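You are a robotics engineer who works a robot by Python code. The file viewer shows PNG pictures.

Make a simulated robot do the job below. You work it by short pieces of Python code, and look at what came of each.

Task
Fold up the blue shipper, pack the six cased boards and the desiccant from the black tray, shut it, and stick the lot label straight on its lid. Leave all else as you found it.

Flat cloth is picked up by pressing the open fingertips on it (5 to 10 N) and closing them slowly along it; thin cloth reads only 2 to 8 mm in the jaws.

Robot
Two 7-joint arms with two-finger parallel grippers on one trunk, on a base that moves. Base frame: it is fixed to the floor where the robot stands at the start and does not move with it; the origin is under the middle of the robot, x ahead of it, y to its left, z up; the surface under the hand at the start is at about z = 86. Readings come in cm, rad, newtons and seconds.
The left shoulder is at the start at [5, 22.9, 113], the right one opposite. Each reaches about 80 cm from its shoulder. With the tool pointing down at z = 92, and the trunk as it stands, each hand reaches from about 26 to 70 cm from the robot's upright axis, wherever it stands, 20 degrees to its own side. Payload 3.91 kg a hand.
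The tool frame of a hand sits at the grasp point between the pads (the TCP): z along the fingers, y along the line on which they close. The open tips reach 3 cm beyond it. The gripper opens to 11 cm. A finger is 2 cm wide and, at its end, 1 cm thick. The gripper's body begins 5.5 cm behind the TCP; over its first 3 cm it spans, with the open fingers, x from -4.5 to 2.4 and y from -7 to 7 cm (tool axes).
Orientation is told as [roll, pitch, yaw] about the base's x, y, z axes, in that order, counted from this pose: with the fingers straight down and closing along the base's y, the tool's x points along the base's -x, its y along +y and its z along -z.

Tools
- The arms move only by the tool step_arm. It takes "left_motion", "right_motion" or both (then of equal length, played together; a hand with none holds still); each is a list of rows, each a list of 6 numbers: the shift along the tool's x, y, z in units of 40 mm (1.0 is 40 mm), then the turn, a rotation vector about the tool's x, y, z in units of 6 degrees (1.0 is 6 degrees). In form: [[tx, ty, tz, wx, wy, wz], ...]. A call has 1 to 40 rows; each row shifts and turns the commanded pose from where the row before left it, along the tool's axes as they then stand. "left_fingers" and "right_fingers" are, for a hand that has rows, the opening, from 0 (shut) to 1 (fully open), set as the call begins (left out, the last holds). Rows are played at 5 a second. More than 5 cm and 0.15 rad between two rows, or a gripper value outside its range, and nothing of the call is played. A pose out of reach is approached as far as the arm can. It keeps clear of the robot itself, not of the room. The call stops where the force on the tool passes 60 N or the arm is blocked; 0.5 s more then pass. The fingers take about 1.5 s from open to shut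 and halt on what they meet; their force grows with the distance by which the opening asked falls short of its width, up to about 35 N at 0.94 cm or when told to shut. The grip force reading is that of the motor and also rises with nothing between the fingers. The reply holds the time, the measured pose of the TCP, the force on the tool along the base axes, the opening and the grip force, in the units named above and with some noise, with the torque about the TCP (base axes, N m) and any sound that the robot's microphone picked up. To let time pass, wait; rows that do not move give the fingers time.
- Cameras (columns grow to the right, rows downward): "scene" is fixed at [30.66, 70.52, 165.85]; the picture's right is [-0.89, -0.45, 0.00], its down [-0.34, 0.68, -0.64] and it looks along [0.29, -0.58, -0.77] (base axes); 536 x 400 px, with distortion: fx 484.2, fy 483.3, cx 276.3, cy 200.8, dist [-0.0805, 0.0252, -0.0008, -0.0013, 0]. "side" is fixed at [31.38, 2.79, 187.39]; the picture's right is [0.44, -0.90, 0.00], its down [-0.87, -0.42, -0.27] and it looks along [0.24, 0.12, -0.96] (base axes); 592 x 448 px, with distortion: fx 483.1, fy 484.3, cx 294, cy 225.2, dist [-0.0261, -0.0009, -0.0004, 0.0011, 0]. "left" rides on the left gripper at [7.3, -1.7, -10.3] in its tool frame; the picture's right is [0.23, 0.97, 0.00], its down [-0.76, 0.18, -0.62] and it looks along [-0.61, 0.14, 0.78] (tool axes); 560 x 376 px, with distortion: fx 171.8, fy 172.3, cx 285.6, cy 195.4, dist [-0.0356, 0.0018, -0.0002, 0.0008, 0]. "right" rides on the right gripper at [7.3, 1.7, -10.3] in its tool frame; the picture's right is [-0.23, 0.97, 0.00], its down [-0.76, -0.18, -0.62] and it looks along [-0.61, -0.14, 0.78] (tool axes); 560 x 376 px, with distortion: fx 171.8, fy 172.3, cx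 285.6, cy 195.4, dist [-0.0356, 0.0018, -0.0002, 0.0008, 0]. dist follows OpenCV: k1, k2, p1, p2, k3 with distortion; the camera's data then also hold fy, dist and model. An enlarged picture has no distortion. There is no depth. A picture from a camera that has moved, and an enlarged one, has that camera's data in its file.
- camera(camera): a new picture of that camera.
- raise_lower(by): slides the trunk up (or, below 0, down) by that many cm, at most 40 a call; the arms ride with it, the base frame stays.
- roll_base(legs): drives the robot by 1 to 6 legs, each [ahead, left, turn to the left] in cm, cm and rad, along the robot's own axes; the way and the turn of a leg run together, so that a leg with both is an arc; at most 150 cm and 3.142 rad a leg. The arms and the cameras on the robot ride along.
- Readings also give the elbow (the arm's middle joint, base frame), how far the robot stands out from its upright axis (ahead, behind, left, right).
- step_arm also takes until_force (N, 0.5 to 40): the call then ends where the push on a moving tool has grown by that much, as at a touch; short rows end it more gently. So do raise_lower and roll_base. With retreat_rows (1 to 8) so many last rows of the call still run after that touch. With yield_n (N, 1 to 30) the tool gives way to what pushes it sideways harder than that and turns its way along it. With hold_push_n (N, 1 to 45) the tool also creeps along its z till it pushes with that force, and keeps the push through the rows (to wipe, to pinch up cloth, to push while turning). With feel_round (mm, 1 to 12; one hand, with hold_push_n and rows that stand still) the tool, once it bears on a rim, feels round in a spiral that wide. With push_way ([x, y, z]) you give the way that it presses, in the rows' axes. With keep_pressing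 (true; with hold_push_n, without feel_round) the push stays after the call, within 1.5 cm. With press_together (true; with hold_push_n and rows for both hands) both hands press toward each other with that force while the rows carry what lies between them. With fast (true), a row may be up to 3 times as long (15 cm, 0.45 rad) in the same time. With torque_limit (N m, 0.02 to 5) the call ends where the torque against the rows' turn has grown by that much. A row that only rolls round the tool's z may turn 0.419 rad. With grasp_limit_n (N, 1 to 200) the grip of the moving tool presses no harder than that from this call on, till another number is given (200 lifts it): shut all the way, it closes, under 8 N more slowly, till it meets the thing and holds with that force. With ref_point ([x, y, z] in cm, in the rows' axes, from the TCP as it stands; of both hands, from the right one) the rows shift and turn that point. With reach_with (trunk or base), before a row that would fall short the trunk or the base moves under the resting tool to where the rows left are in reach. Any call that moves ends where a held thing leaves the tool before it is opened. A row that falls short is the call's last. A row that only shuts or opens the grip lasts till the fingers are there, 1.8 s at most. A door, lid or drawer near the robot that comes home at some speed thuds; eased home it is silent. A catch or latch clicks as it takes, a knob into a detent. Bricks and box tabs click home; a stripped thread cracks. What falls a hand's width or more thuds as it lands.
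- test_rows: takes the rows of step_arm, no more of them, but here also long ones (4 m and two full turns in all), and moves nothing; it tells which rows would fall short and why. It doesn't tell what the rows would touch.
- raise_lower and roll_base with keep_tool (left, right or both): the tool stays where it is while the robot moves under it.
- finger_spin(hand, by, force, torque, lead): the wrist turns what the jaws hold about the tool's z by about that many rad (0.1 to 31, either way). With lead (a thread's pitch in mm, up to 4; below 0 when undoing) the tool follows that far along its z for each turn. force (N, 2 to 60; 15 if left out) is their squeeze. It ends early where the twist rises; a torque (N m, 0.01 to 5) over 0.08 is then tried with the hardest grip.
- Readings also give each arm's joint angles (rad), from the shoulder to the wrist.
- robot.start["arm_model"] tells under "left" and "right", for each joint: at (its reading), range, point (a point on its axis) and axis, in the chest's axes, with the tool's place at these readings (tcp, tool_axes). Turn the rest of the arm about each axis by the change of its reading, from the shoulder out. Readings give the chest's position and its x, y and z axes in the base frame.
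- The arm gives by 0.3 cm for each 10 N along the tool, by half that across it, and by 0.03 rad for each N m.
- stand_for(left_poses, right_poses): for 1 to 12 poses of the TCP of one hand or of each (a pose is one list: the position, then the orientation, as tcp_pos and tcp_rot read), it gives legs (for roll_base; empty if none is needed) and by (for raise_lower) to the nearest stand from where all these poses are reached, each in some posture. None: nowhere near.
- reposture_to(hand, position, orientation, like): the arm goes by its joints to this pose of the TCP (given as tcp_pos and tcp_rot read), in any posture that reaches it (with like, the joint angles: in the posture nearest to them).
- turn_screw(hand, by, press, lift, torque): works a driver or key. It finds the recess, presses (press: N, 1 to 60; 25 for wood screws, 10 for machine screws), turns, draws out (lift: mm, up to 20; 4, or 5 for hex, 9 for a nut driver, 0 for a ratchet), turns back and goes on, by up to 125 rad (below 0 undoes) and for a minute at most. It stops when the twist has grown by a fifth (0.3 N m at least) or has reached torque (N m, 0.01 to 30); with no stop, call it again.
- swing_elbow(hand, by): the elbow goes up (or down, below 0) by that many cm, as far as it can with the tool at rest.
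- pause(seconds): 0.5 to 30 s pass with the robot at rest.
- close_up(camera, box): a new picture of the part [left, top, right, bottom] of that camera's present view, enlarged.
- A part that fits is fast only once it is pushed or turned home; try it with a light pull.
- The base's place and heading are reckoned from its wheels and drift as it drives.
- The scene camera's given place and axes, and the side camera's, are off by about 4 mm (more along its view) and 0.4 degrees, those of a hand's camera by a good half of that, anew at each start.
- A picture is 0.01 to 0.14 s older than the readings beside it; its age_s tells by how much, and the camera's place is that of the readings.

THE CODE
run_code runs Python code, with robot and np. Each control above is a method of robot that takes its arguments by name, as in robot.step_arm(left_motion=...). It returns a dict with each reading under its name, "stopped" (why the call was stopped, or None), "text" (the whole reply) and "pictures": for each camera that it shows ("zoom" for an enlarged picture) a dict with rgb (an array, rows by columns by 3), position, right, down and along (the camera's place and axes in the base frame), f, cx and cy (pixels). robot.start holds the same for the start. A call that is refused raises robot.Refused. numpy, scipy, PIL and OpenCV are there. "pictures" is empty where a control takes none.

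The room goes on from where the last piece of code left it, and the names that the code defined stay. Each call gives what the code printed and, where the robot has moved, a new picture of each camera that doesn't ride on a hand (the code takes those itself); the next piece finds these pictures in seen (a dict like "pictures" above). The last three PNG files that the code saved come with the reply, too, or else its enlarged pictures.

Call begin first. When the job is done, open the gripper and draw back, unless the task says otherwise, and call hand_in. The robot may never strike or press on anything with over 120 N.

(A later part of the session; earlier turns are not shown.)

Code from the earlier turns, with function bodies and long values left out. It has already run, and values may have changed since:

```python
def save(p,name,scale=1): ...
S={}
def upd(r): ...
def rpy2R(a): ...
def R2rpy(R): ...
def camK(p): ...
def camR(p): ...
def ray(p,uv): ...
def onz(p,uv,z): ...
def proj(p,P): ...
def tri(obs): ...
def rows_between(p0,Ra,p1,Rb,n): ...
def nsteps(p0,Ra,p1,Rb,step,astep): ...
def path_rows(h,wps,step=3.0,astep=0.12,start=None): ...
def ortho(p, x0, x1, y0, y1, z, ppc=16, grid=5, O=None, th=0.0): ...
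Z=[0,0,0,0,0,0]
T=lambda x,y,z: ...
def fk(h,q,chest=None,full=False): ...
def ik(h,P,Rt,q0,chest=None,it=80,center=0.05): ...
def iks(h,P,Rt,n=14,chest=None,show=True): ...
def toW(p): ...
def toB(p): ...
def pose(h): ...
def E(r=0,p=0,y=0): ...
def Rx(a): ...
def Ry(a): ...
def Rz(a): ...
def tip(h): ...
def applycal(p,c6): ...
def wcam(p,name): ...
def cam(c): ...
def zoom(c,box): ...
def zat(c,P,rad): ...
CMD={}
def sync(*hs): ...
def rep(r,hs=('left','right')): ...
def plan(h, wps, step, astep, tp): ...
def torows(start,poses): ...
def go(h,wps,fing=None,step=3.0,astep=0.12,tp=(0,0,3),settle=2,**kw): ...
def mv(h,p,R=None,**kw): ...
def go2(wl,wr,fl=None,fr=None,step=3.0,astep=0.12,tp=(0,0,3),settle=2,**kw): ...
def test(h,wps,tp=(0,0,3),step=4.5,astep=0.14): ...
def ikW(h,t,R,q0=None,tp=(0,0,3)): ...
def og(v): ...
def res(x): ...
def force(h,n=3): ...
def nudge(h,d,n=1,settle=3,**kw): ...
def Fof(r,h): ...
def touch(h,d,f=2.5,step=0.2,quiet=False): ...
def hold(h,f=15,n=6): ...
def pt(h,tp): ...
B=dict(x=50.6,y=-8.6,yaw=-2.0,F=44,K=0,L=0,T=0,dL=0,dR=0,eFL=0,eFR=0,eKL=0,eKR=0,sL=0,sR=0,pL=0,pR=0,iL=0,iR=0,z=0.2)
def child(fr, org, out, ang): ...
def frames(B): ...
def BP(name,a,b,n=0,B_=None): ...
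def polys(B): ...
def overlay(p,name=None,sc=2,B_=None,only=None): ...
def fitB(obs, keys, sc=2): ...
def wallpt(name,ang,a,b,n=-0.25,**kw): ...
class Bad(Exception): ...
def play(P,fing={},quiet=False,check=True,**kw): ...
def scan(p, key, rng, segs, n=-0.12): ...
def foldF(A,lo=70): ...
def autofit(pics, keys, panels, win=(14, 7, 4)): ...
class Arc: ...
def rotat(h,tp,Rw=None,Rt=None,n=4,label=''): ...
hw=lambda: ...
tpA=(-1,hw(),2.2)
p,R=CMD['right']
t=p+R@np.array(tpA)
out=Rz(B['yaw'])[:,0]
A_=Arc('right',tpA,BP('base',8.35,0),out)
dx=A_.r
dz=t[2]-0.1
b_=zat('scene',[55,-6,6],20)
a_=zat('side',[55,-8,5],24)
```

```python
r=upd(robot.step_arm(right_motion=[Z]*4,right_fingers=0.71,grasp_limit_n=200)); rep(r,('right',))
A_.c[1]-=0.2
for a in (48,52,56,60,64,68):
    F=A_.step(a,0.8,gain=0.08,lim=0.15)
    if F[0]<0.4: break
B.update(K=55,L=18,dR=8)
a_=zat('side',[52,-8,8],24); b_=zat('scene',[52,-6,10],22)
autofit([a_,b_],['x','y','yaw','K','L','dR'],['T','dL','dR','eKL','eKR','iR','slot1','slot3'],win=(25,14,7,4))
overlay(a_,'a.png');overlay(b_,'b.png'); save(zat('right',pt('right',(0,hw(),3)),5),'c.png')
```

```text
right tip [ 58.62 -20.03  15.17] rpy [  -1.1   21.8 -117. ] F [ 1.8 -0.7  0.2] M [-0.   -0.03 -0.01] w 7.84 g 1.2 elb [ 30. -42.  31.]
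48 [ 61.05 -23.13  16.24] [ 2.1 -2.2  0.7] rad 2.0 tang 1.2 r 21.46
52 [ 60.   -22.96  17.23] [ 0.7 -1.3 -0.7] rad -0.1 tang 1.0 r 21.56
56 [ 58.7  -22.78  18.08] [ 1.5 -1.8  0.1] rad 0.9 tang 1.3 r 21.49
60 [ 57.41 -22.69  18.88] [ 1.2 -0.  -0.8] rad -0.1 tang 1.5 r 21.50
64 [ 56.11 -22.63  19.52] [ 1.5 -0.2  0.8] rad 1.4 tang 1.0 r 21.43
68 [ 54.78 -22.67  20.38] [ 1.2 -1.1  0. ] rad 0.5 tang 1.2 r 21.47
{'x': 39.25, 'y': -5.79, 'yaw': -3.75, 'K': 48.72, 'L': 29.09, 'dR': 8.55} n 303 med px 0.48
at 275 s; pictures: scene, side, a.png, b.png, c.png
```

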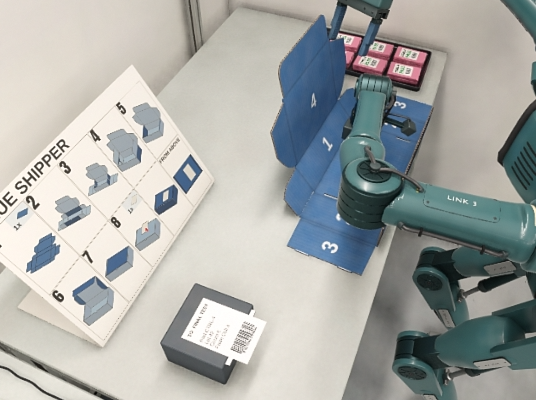

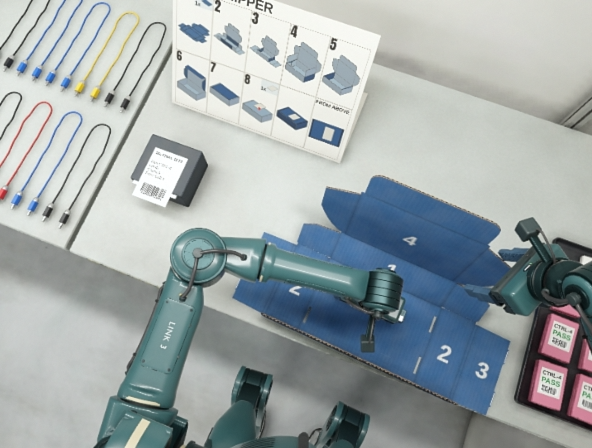

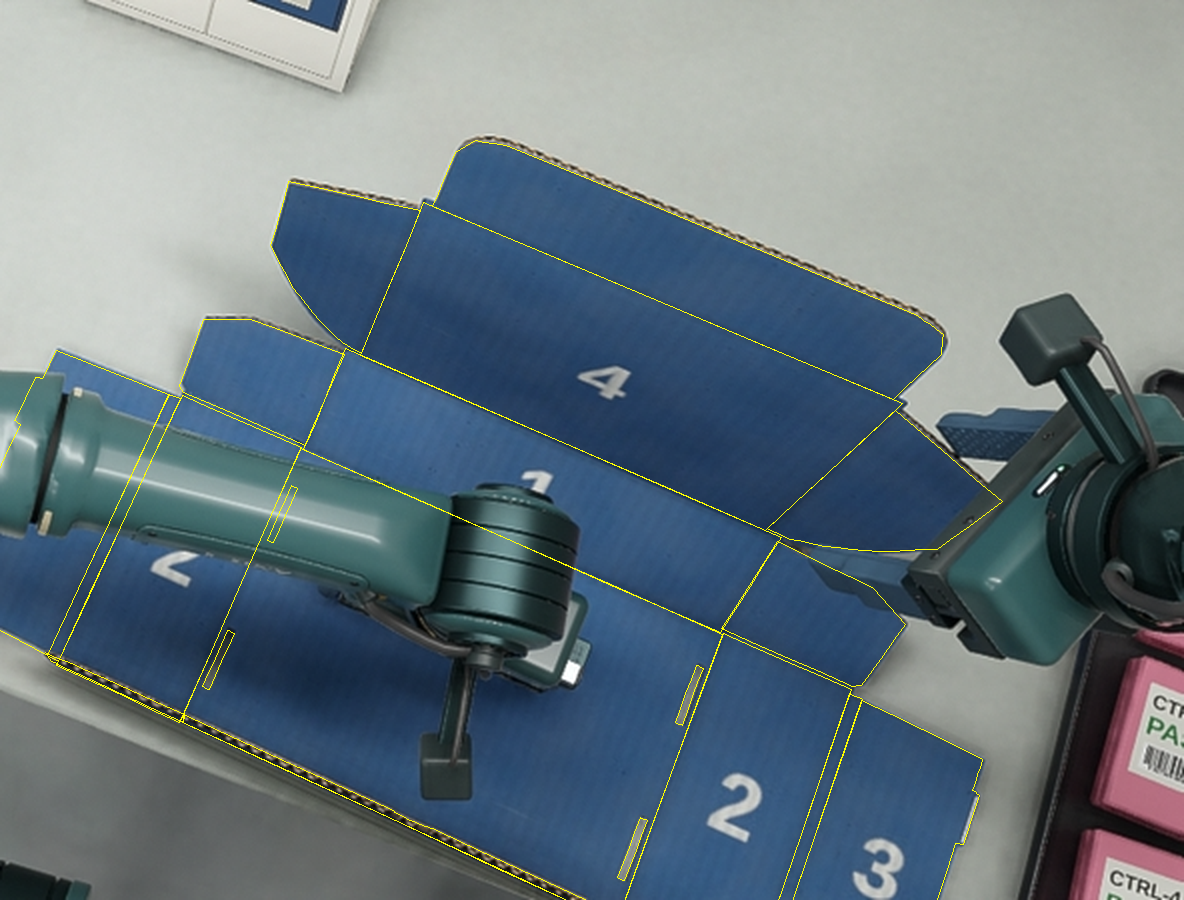

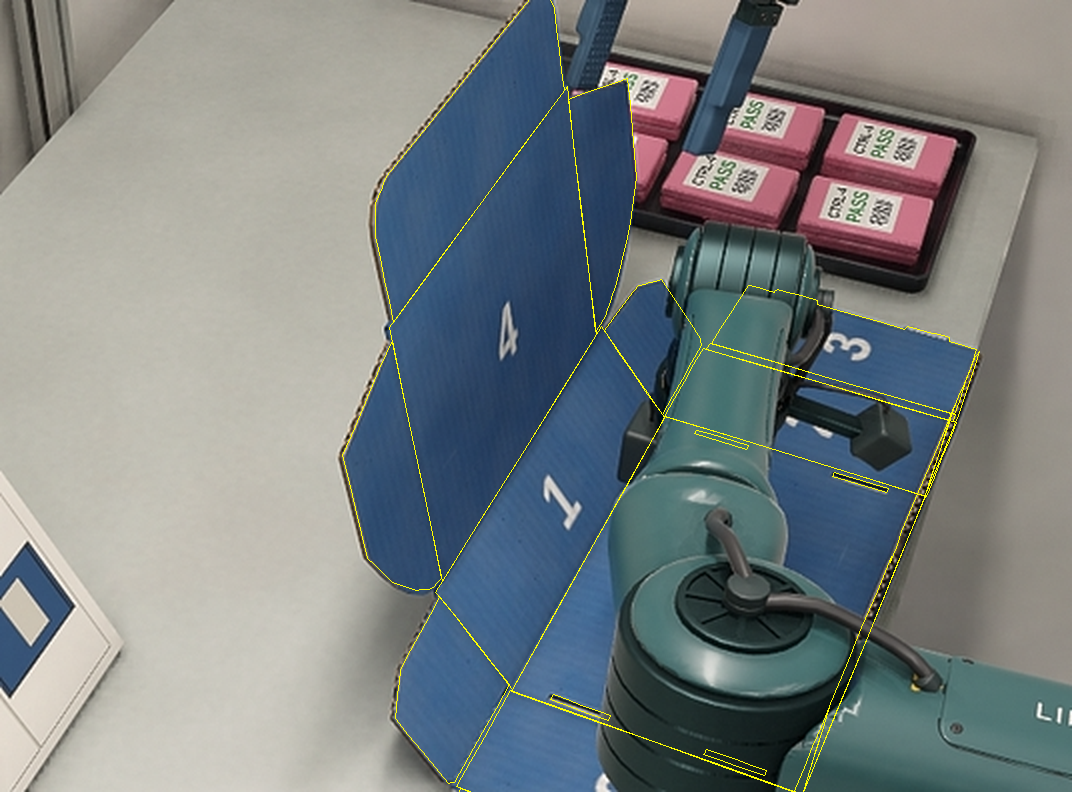

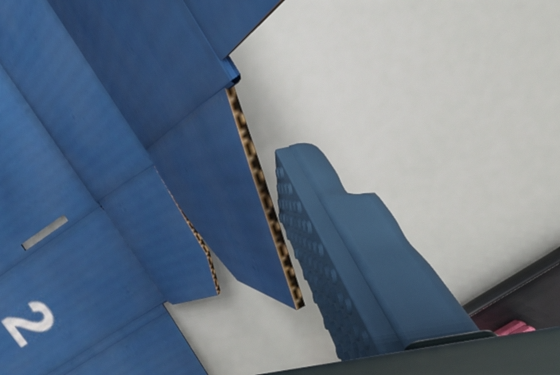

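```python
for a in (60,52,44,38,32,26,20):
    F=A_.step(a,None)
    A_.r-=0.03
    if np.linalg.norm(F)<0.35: break
r=go('right',[(tip('right')+[2,-3,3],None),(tip('right')+[-3,-14,6],None)],fing=0.9)
B.update(K=20,L=3,dR=0)
a_=zat('side',[55,-8,5],24); b_=zat('scene',[55,-6,6],22)
autofit([a_,b_],['x','y','yaw','K','L','dR'],['T','dL','dR','eKL','eKR','iR','slot1','slot3'],win=(25,14,7,4))
overlay(a_,'a.png');overlay(b_,'b.png');
```

```text
60 [ 57.44 -22.71  18.9 ] [ 1.5 -0.8  1.7] rad 2.2 tang 0.5 r 21.45
52 [ 60.02 -22.79  17.08] [1.7 0.2 0.3] rad 1.3 tang 1.2 r 21.42
44 [ 62.11 -23.18  15.14] [ 2.1 -1.2  1.7] rad 2.8 tang 0.3 r 21.39
38 [ 63.49 -23.31  13.37] [ 2.8 -0.6  1.7] rad 3.3 tang 0.4 r 21.36
32 [ 64.72 -23.41  11.59] [ 3.6 -0.8  1.9] rad 4.1 tang 0.3 r 21.33
26 [ 65.97 -23.36   9.76] [ 5.9 -1.5  3.4] rad 6.8 tang -0.4 r 21.30
20 [ 66.95 -23.54   7.81] [ 7.9 -1.9  3.6] rad 8.8 tang -0.6 r 21.27
right tip [ 60.57 -34.3   13.74] rpy [  -1.2   21.9 -116.6] F [ 0.1 -0.1  0.1] M [0.01 0.02 0.  ] w 9.93 g 0.1 elb [ 28. -43.  29.]
{'x': 39.34, 'y': -5.78, 'yaw': -3.98, 'K': 14.78, 'L': 13.45, 'dR': 2.13} n 324 med px 0.46
at 285 s; pictures: scene, side, a.png, b.png
```

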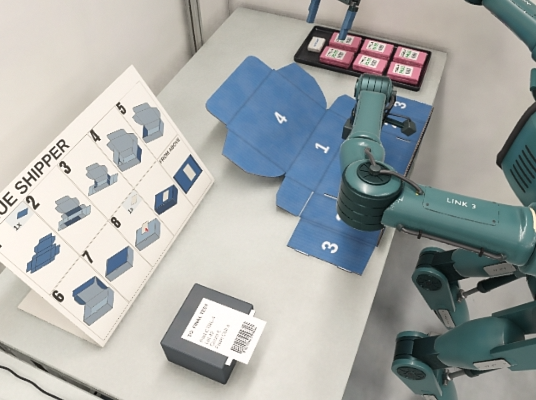

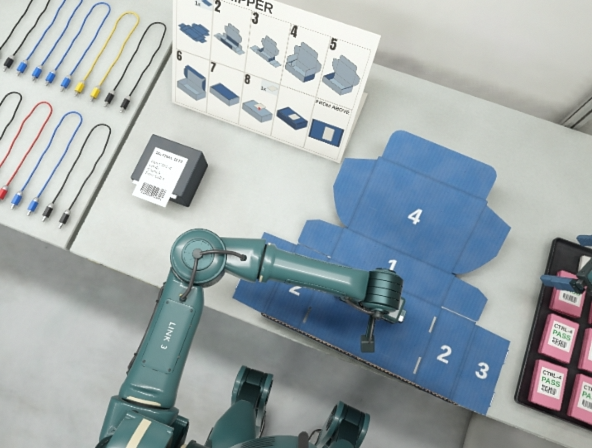

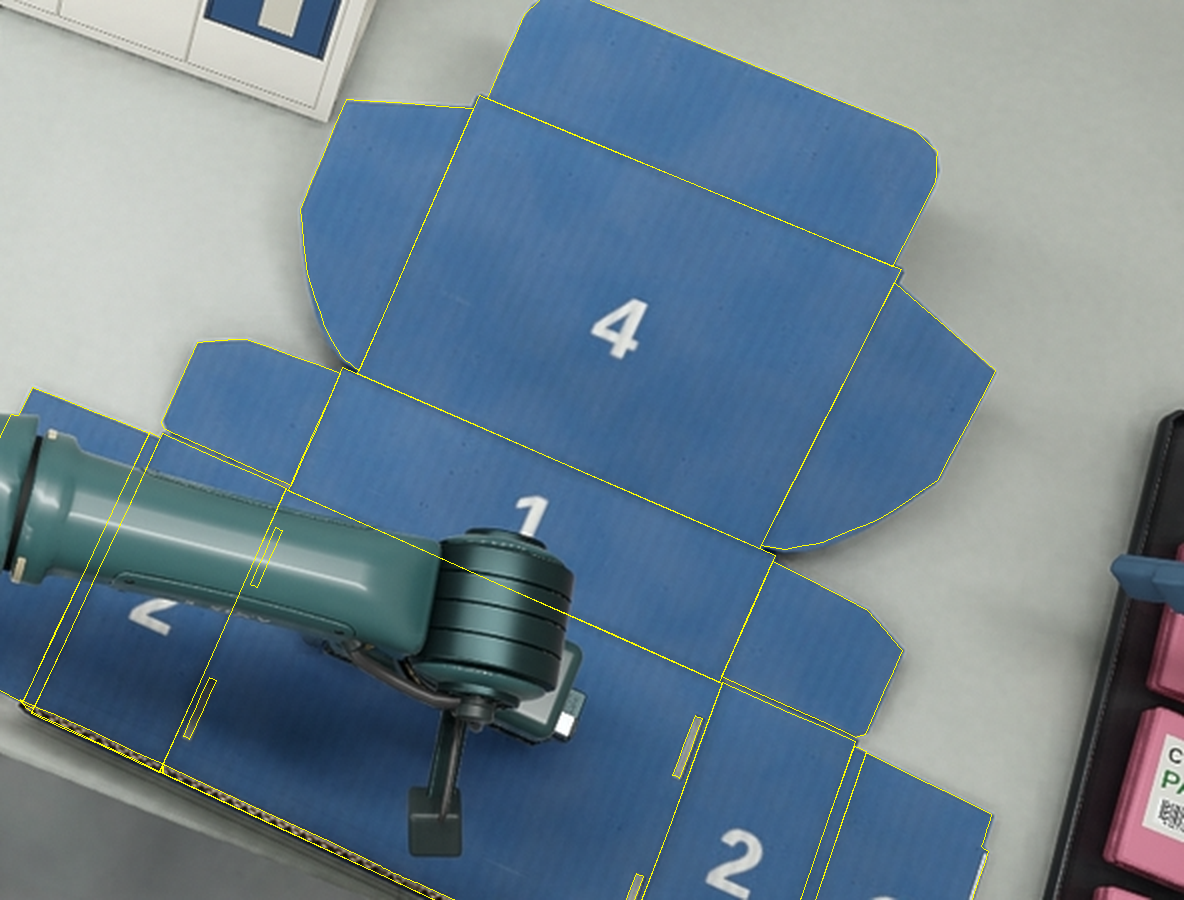

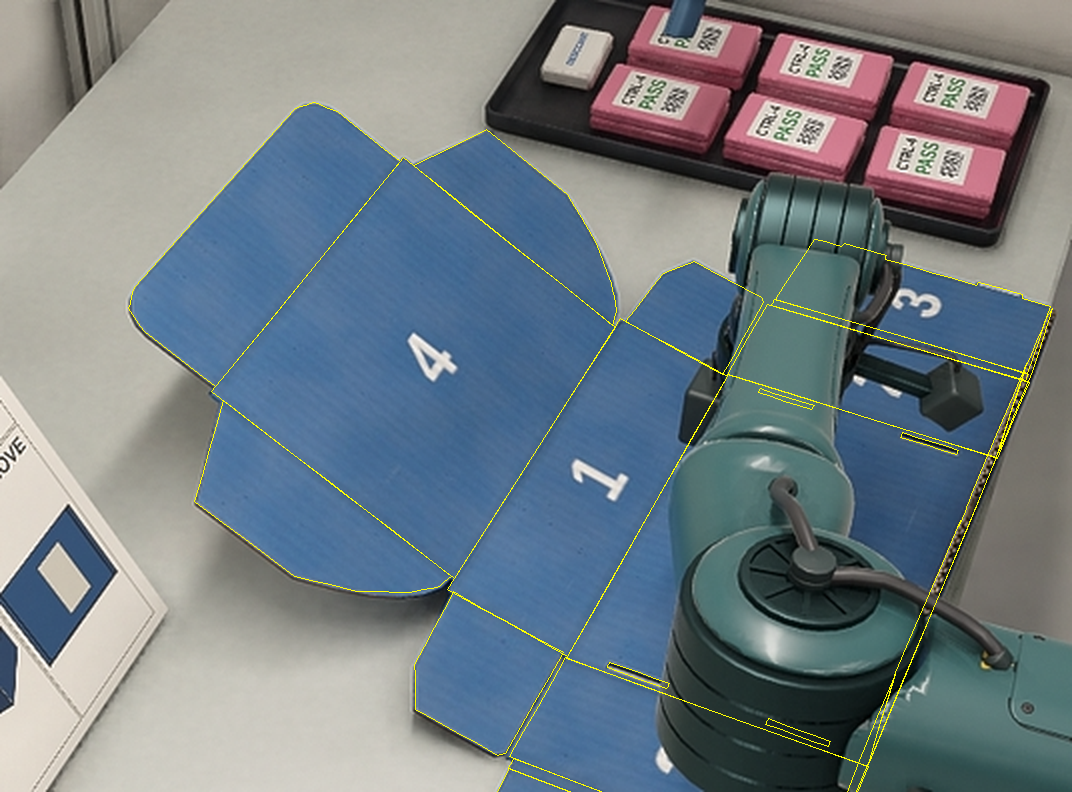

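```python
def Rside(tau): return Rz(B['yaw'])@Rx(90-tau)@E(0,0,-90)
def lidpt(K,L,s,t,n):
    b=dict(B); b.update(K=K,L=L); return BP('L',s,-11.65-t,n,b)
for K,L,s,tau in((15,13,6,32),(40,22,4,22),(66,25,3,15),(100,25,3,15),(130,25,3,15)):
    ikW('right',lidpt(K,L,s,0.8,-1.5),Rside(tau))
p0=lidpt(15,13.5,7,0.8,-1.5); print(p0)
p0[2]=1.6
r=go('right',[(p0+[0,-13,9],Rside(40)),(p0+[0,-8,3.0],Rside(32))],fing=0.0)
print(S['right_joint angles'])
save(zat('scene',[55,-25,3],14),'a.png',2); overlay(cam('right'),'b.png');
```

```text
right [ 59.9 -19.7   3.6] q [ 1.24  0.7  -1.26  0.88 -0.8   1.33 -1.52] err 0.00 margin 0.68 elbow [ 29. -41.  18.]
right [ 55.7 -19.4   7.8] q [ 1.15  0.88 -1.18  1.17 -0.65  1.26 -1.49] err 0.00 margin 0.75 elbow [ 25. -45.  18.]
right [ 51.3 -19.1  10. ] q [ 1.04  1.02 -1.11  1.4  -0.53  1.17 -1.51] err 0.00 margin 0.83 elbow [ 21. -48.  18.]
right [ 45.  -18.7  10.8] q [ 0.97  1.22 -1.11  1.7  -0.47  1.05 -1.52] err 0.00 margin 0.81 elbow [ 16. -51.  19.]
right [ 40.  -18.3   8.5] q [ 0.85  1.35 -1.13  1.88 -0.4   0.95 -1.64] err 0.00 margin 0.64 elbow [ 12. -53.  21.]
[ 60.78723874 -19.75231187   4.13714659]
right tip [ 60.85 -27.69   4.72] rpy [ -0.1  57.9 -94.3] F [0.5 0.8 0. ] M [ 0.01  0.01 -0.03] w 0.0 g 25.5 elb [ 31. -39.  20.]
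[1.328, 0.625, -1.269, 0.459, -0.798, 1.604, -1.714]
at 288 s; pictures: scene, side, a.png, b.png
```

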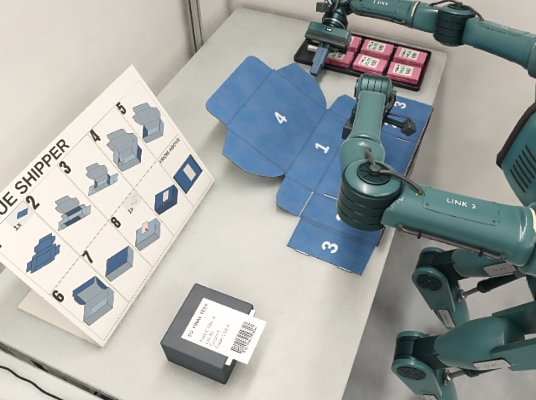

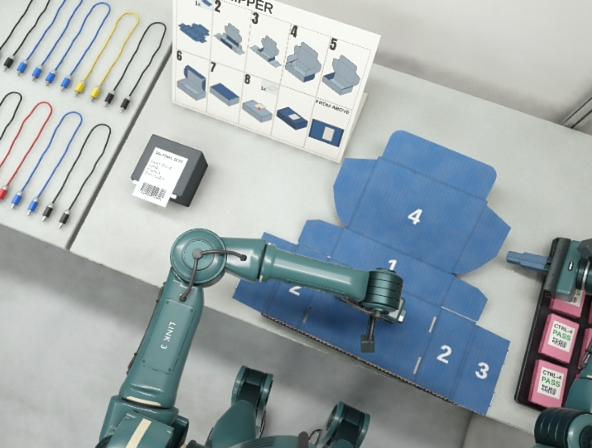

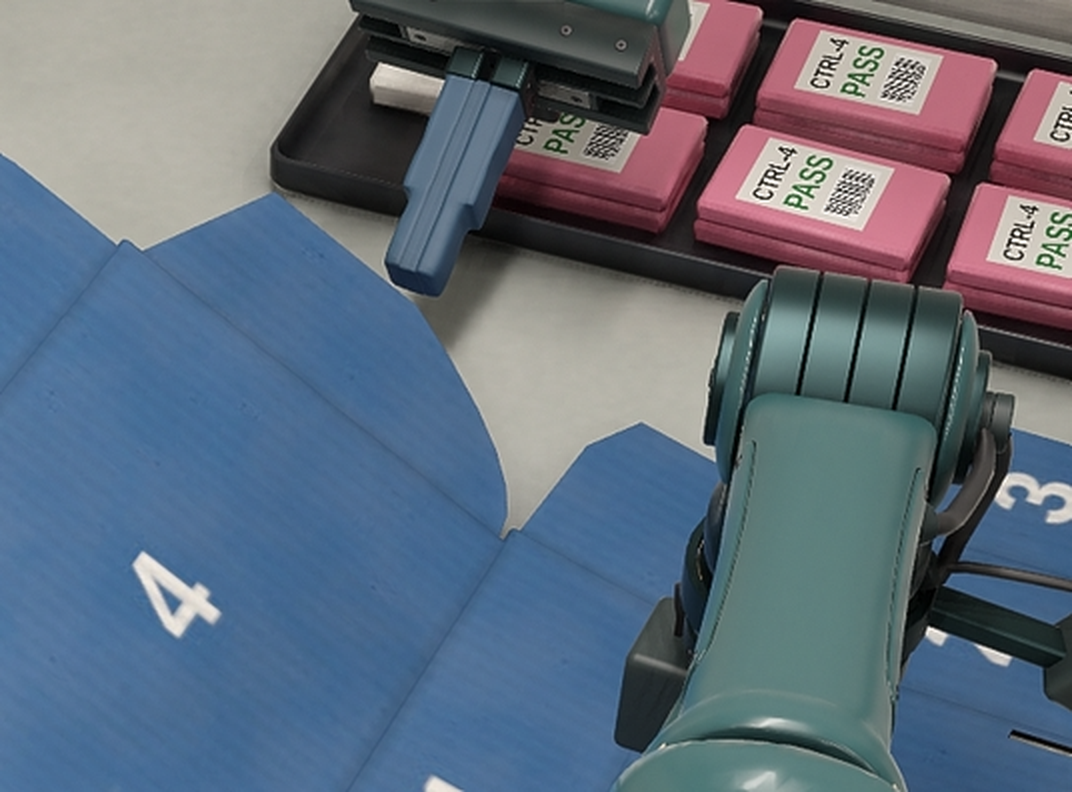

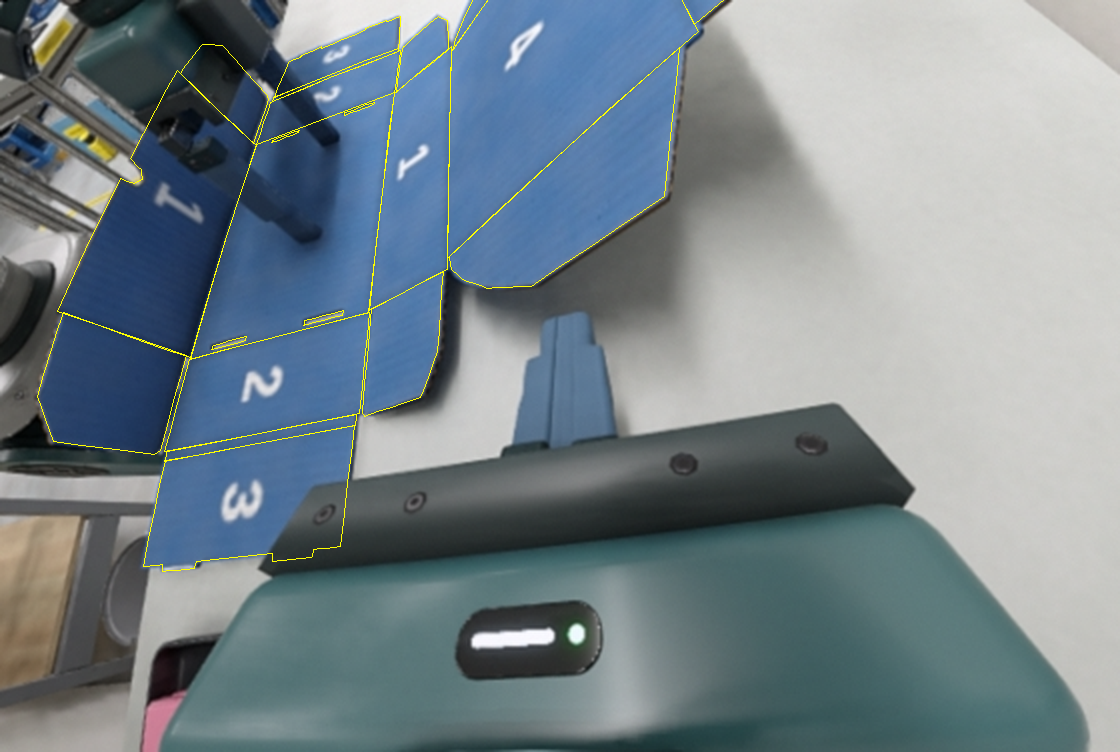

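```python
r=go('right',[([60.3,-24.5,2.3],Rside(30)),([59.6,-19.6,1.6],Rside(26))],step=1.5)
for K,L,s,tau in((17,16,5,20),(26,19,4,16),(36,21,3.3,14),(46,23,3,14),(56,24,3,14),(65,25,3,14)):
    r=go('right',[(lidpt(K,L,s,0.8,-1.55),Rside(tau))],step=0.6,settle=3)
B.update(K=65,L=25,dR=3)
a_=zat('side',[52,-8,8],24); b_=zat('scene',[52,-6,10],22)
autofit([a_,b_],['x','y','yaw','K','L'],['T','dL','dR','eKL','eKR','iR','slot1','slot3'],win=(25,14,7,4))
overlay(a_,'a.png');overlay(b_,'b.png'); overlay(cam('right'),'c.png');
```

```text
right tip [ 59.55 -19.52   1.79] rpy [ -0.6  64.  -94.6] F [ 0.1 -0.1  0.4] M [-0.   -0.02  0.01] w 0.0 g 25.3 elb [ 29. -40.  16.]
right tip [ 58.83 -19.5    3.8 ] rpy [ -0.3  69.8 -94.1] F [-0.1 -0.4 -0.7] M [ 0.01 -0.03  0.03] w 0.0 g 25.8 elb [ 28. -41.  16.]
right tip [ 57.32 -19.35   5.39] rpy [ -1.1  73.8 -95.2] F [ 0.6 -0.3 -0.8] M [-0.01  0.    0.04] w 0.0 g 25.4 elb [ 26. -43.  16.]
right tip [ 55.99 -19.18   6.6 ] rpy [ -0.3  76.1 -94.4] F [ 1.6  0.8 -0.9] M [ 0.01  0.03 -0.02] w 0.0 g 25.8 elb [ 25. -44.  16.]
right tip [ 54.52 -19.2    7.87] rpy [ -0.3  76.1 -94.3] F [ 1.9 -0.6 -1.9] M [-0.02  0.03 -0.01] w 0.0 g 26.1 elb [ 24. -46.  16.]
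right tip [ 53.02 -19.12   9.18] rpy [ -0.3  76.1 -94.3] F [ 1.7 -0.2 -1.7] M [ 0.02 -0.01 -0.01] w 0.0 g 25.3 elb [ 22. -47.  17.]
right tip [ 51.4  -18.91   9.96] rpy [ -0.3  76.1 -94.3] F [ 1.7 -0.4 -1.3] M [-0.02  0.    0.  ] w 0.0 g 25.7 elb [ 21. -48.  17.]
{'x': 39.29, 'y': -5.76, 'yaw': -3.92, 'K': 66.23, 'L': 19.08} n 291 med px 0.49
at 299 s; pictures: scene, side, a.png, b.png, c.png
```

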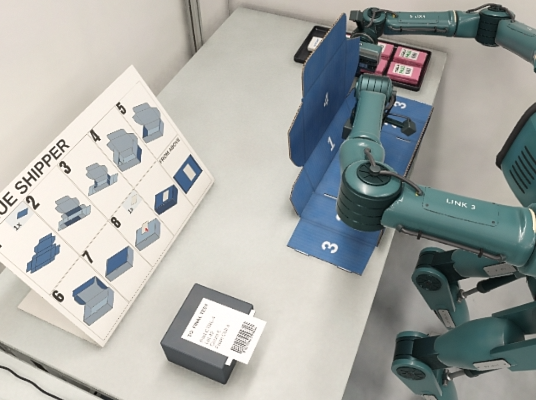

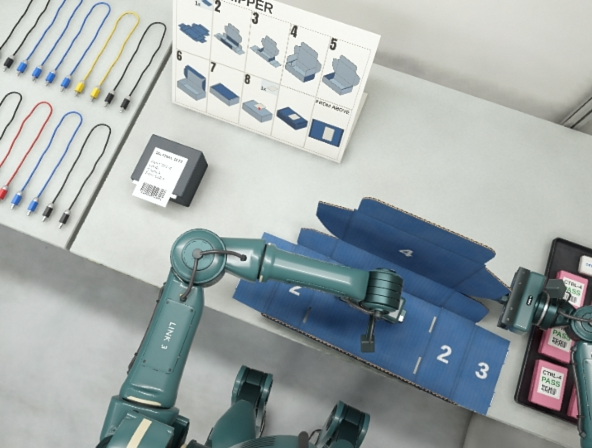

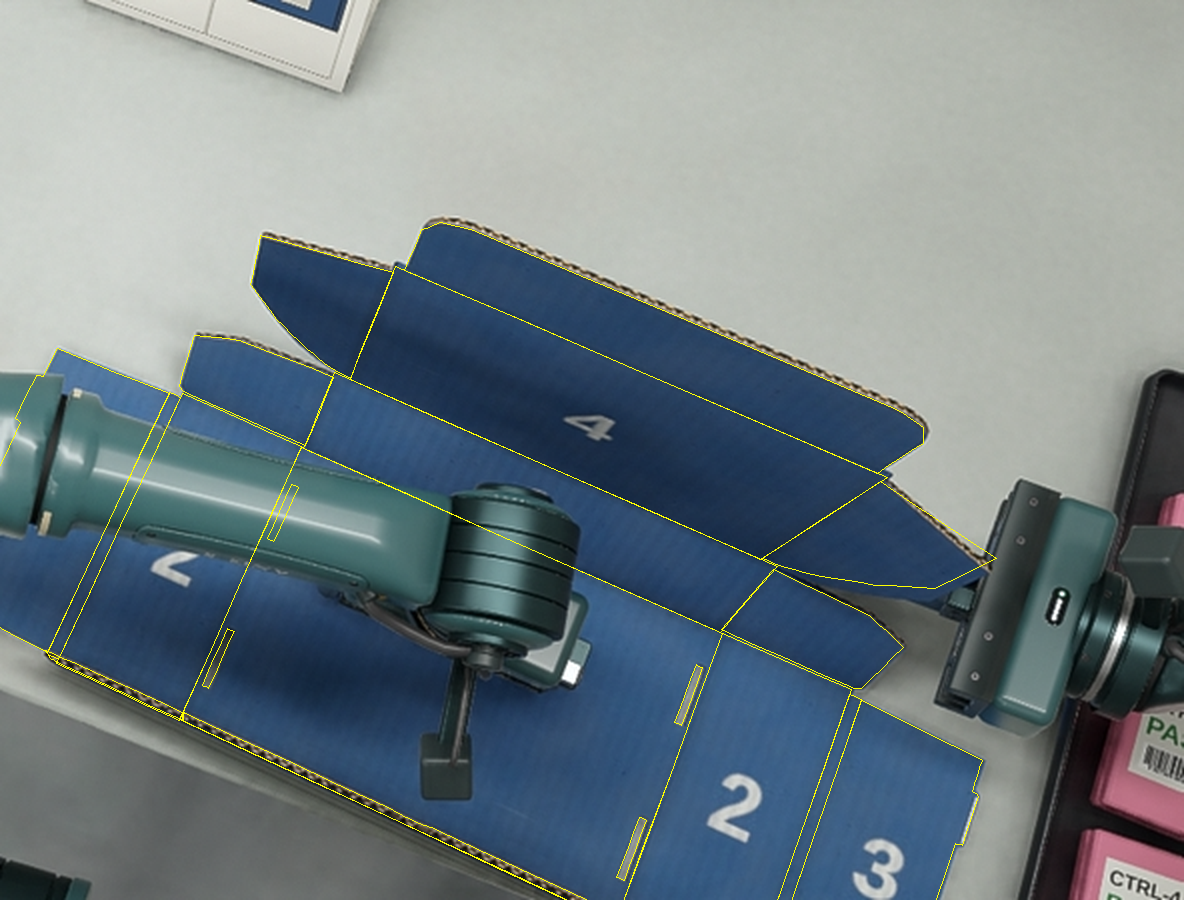

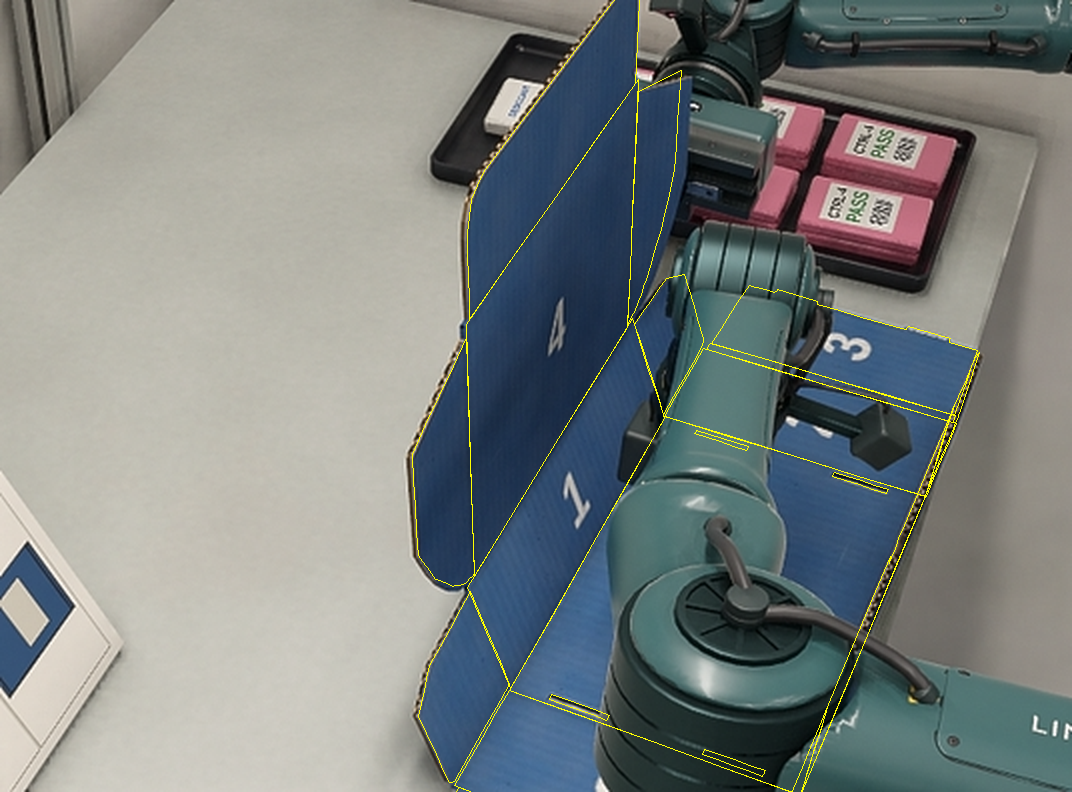

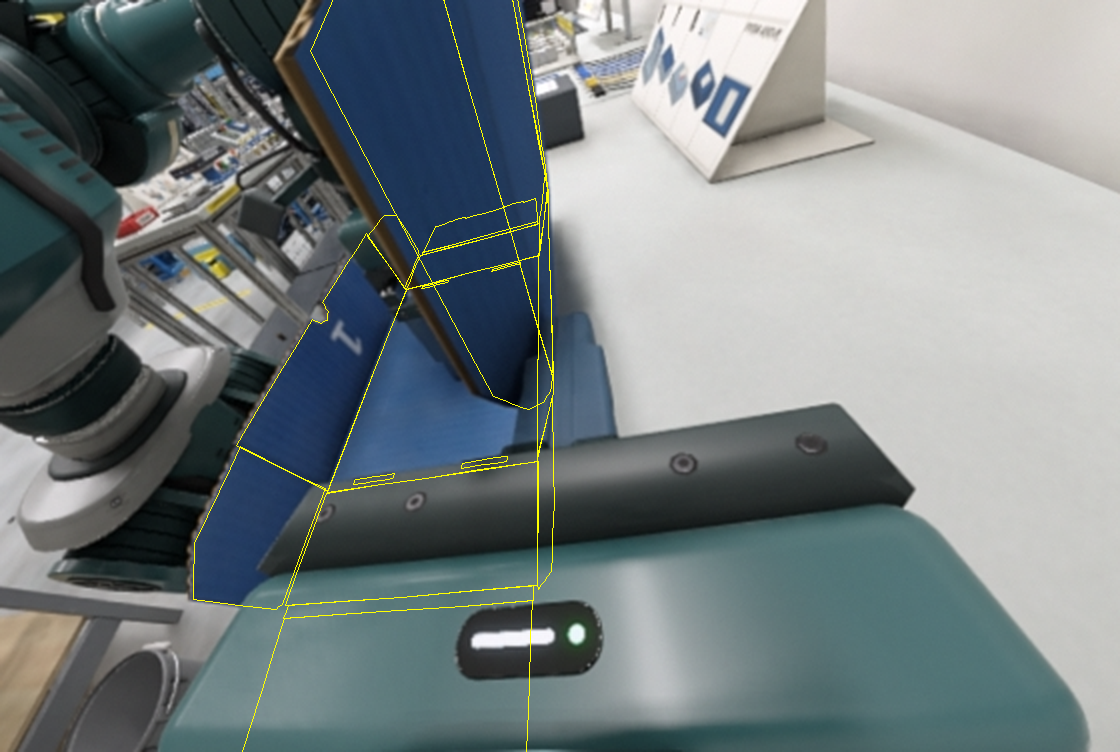

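```python
r=go('right',[(lidpt(74,21,3,0.8,-1.55),Rside(14))],step=0.6,settle=3)
r=go('right',[(lidpt(K,19,3.3,0.8,-1.7),Rside(14)) for K in(65,55,45,36)],step=1.0)
r=go('right',[(tip('right')+[1.5,-8,2],Rside(20)),([56,-30,14],Rside(50))])
r=hold('left',9,4)
t=tip('left'); p,R=CMD['left']
r=go('left',[(t+[7.5,6.5,0],Rz(4.5)@R)],step=0.5,hold_push_n=8)
r=mv('left',tip('left')+[0,0,1.5],None); sync('left')
B.update(K=40,L=15,x=B['x']+7,y=B['y']+6,yaw=0)
a_=zat('side',[56,0,6],26); b_=zat('scene',[56,0,8],24)
autofit([a_,b_],['x','y','yaw','K','L'],['T','dL','dR','eKL','eKR','iR','slot1','slot3'],win=(25,14,7,4))
overlay(a_,'a.png');overlay(b_,'b.png');
```

```text
right tip [ 50.15 -18.92  10.5 ] rpy [ -0.3  76.1 -94.3] F [ 1.7 -0.3 -1.3] M [ 0.02 -0.02  0.02] w 0.0 g 25.9 elb [ 20. -49.  18.]
right tip [ 55.91 -19.38   6.5 ] rpy [ -0.4  76.1 -94.3] F [ 0.9 -0.7 -1. ] M [ 0.02 -0.    0.03] w 0.0 g 25.5 elb [ 25. -44.  15.]
right tip [ 55.84 -30.01  14.17] rpy [ -0.2  39.9 -94.3] F [ 0.2 -0.1 -0.1] M [-0.01  0.03  0.  ] w 0.0 g 25.4 elb [ 26. -46.  25.]
left tip [41.58 -3.79  0.25] rpy [ 0.1 -0.1 -3.8] F [-0.2  2.7 12.7] M [ 0.04 -0.01 -0.16] w 10.96 g 0.0 elb [35. 26. 26.]
left tip [49.09  2.68  0.19] rpy [0.1 0.  0.4] F [-2.8 -1.5  8.1] M [0.08 0.01 0.02] w 10.97 g 0.0 elb [35. 29. 26.]
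left tip [49.23  2.76  1.47] rpy [0.1 0.1 0.6] F [-0.2 -0.4  0.2] M [-0.03 -0.02 -0.01] w 10.99 g 0.0 elb [35. 29. 26.]
{'x': 44.84, 'y': -1.93, 'yaw': -1.79, 'K': 34.86, 'L': 12.95} n 336 med px 0.41
at 311 s; pictures: scene, side, a.png, b.png
```

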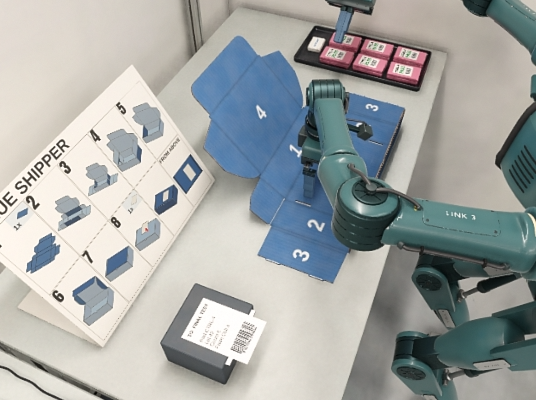

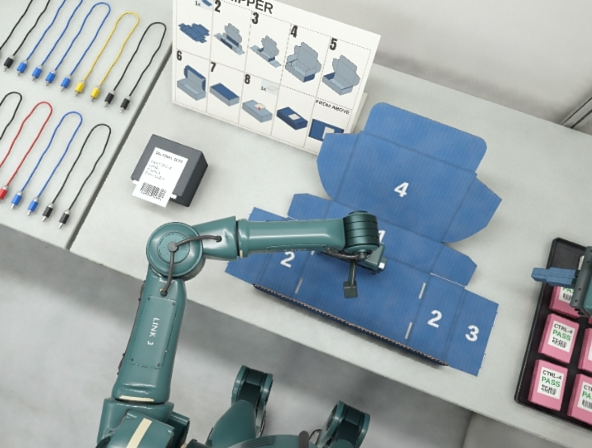

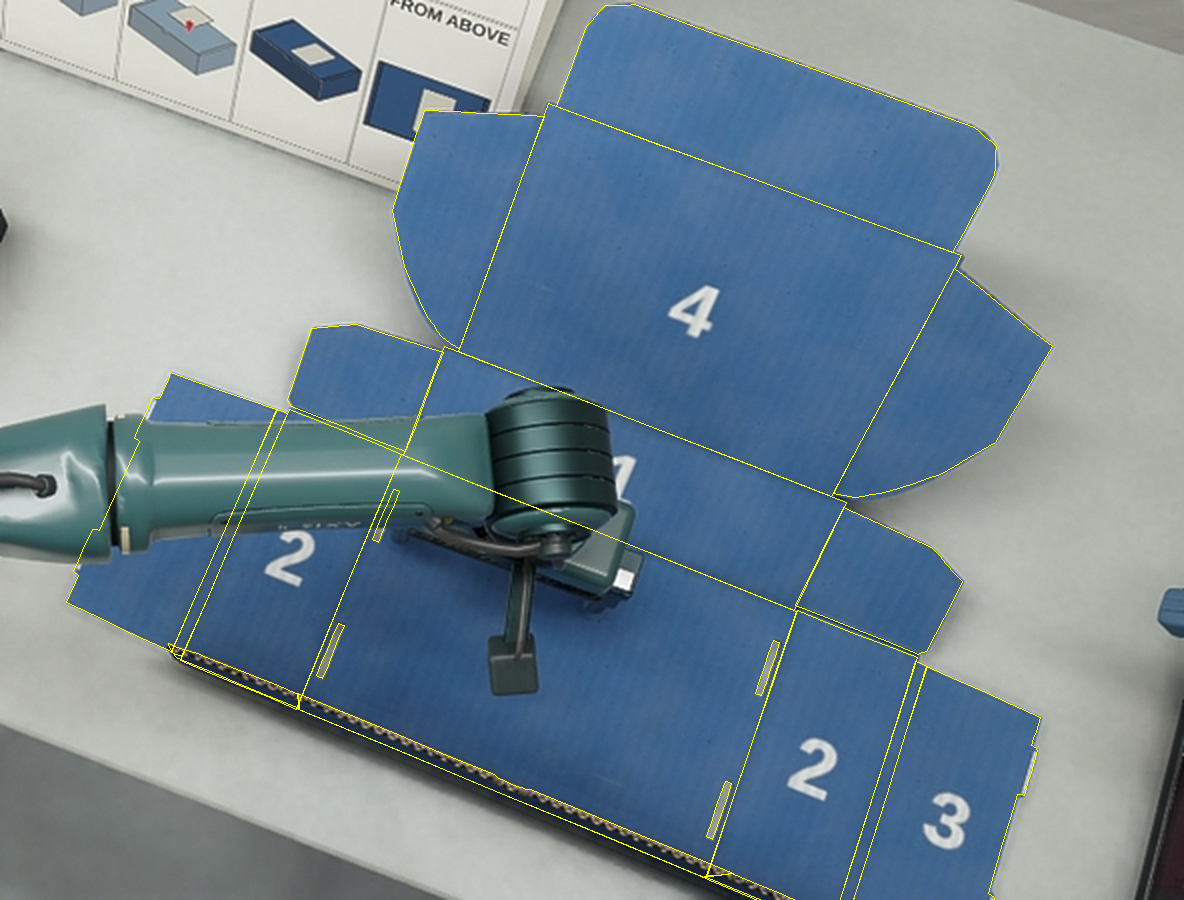

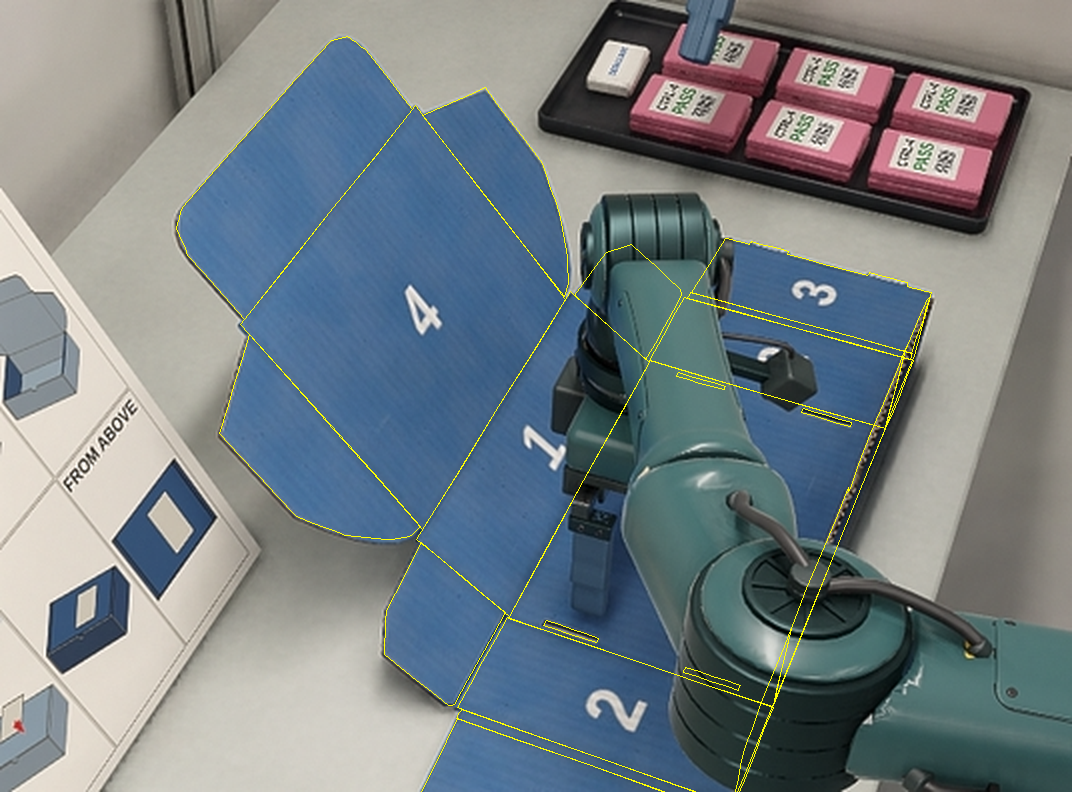

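```python
hp=BP('iL',3.3,0); print(hp)
Rh=Rz(B['yaw'])@E(0,0,270)
r=go('left',[(tip('left')+[-3,2,11],None),([44,24,13],E(0,0,0)),([44,26,12],E(0,0,90)),([44,26,11],E(0,0,180)),(hp+[0,2,9],Rh),(hp+[0,0,1],Rh)],astep=0.14)
print(S['left_joint angles'])
r=touch('left',[0,0,-1.5],3); r=hold('left',30,6)
r=go('right',[(lidpt(30,13,4,8,-2.2),Rside(22)),(lidpt(30,13,3.5,0.8,-1.9),Rside(16))],step=1.5)
for K,L in((45,18),(65,19),(85,20),(100,21)):
    r=go('right',[(lidpt(K,L,3,0.8,-1.55),Rside(14))],step=0.6,settle=3)
B.update(K=100,L=20,dR=6)
a_=zat('side',[48,-2,8],24); b_=zat('scene',[48,-4,10],22)
overlay(a_,'a.png');overlay(b_,'b.png'); overlay(cam('right'),'c.png');
```

```text
[45.59435693 22.20821546  0.2       ]
left tip [45.59 22.08  1.15] rpy [ -0.   -0.1 -91.6] F [ 0.4 -0.3 -0.5] M [-0.   -0.01  0.03] w 10.99 g 0.0 elb [27. 45. 29.]
[1.726, 0.829, -1.862, 1.801, -1.506, 1.374, 2.487]
left tip [45.48 22.21  0.14] rpy [ -0.   -0.1 -91.6] F [ 0.2 -0.2  1.3] M [0.01 0.02 0.01] w 10.99 g 0.1 elb [26. 45. 29.]
  !! stopped in row 7 (left hand): the force on the tool changed by as much as was asked; the commanded pose now lies on the row's line, as far along as the tool got
left tip [45.48 22.21  0.11] rpy [  0.   -0.1 -91.6] F [-3.1  3.7 24. ] M [ 0.11  0.34 -0.03] w 10.99 g 0.0 elb [27. 45. 28.]
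Traceback (most recent call last):
  File "code48", line 7, in <module>
    r=go('right',[(lidpt(30,13,4,8,-2.2),Rside(22)),(lidpt(30,13,3.5,0.8,-1.9),Rside(16))],step=1.5)
  File "code14", line 77, in go
    return play({h:ps},{h:fing},**kw)
  File "code27", line 6, in play
    if 'every row is in reach' not in t['text']: raise Bad(t['text'][:900])
                                                 ^^^^^^^^^^^^^^^^^^^^^^^^^^
Bad: right hand would fall short: row 9, 10 (row 9: joint 4 at its end (1 is at the shoulder); short by 0.4 cm and 0.017 rad; another posture of the arm reaches the last pose; with reach_with the robot looks for a place from which the rows are in reach)
at 325 s; pictures: scene, side
```

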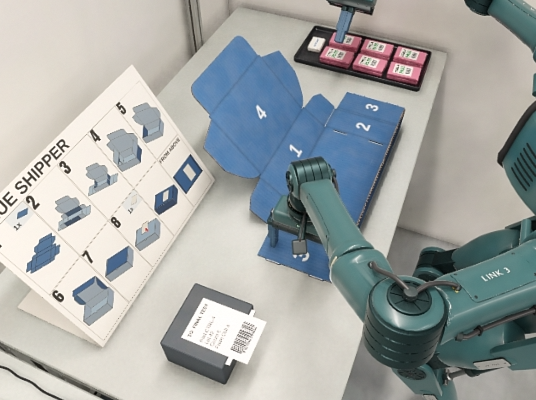

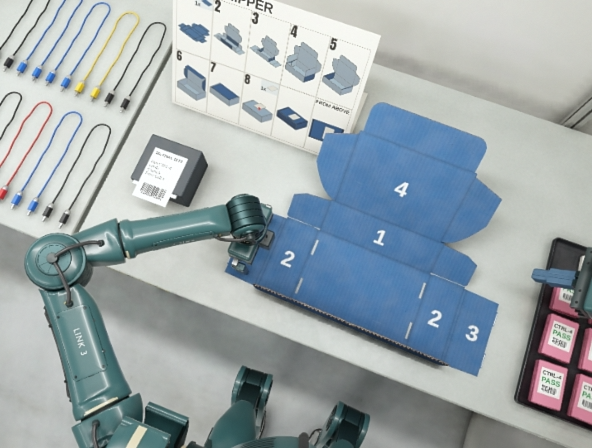

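```python
Ra=lambda tau,az: Rz(az)@Rside(tau)
r=go('right',[(lidpt(32,13,3.0,7,-1.9),Ra(20,-10)),(lidpt(31,13,3.0,0.8,-1.8),Ra(15,-5))],step=1.5)
for K,L in((45,18),(65,19),(85,20),(100,21)):
    r=go('right',[(lidpt(K,L,3,0.8,-1.55),Rside(14))],step=0.6,settle=3)
B.update(K=100,L=20,dR=6)
a_=zat('side',[48,-2,8],24); b_=zat('scene',[48,-4,10],22)
overlay(a_,'a.png');overlay(b_,'b.png'); overlay(cam('right'),'c.png');
```

```text
right tip [ 62.53 -14.99   4.91] rpy [ -0.9  75.1 -98. ] F [ 0.3 -0.1 -0.4] M [-0.   -0.02  0.01] w 0.0 g 25.6 elb [ 30. -37.  15.]
right tip [ 60.77 -14.78   7.6 ] rpy [ -0.9  76.  -93.1] F [ 0.3 -0.1 -0.2] M [-0.03  0.    0.01] w 0.0 g 25.6 elb [ 30. -38.  16.]
right tip [ 57.68 -14.84   9.89] rpy [ -1.1  76.  -93.4] F [ 1.6  0.3 -0.6] M [-0.04  0.02 -0.02] w 0.0 g 25.6 elb [ 27. -42.  16.]
right tip [ 54.17 -14.5   10.91] rpy [ -0.6  76.1 -92.8] F [ 2.9  0.8 -0.6] M [-0.   -0.01 -0.1 ] w 0.0 g 26.0 elb [ 25. -45.  17.]
right tip [ 51.41 -14.69  11.07] rpy [ -0.9  76.  -93. ] F [ 2.3  0.3 -0.6] M [-0.03  0.   -0.06] w 0.0 g 25.8 elb [ 23. -46.  17.]
at 338 s; pictures: scene, side, a.png, b.png, c.png
```

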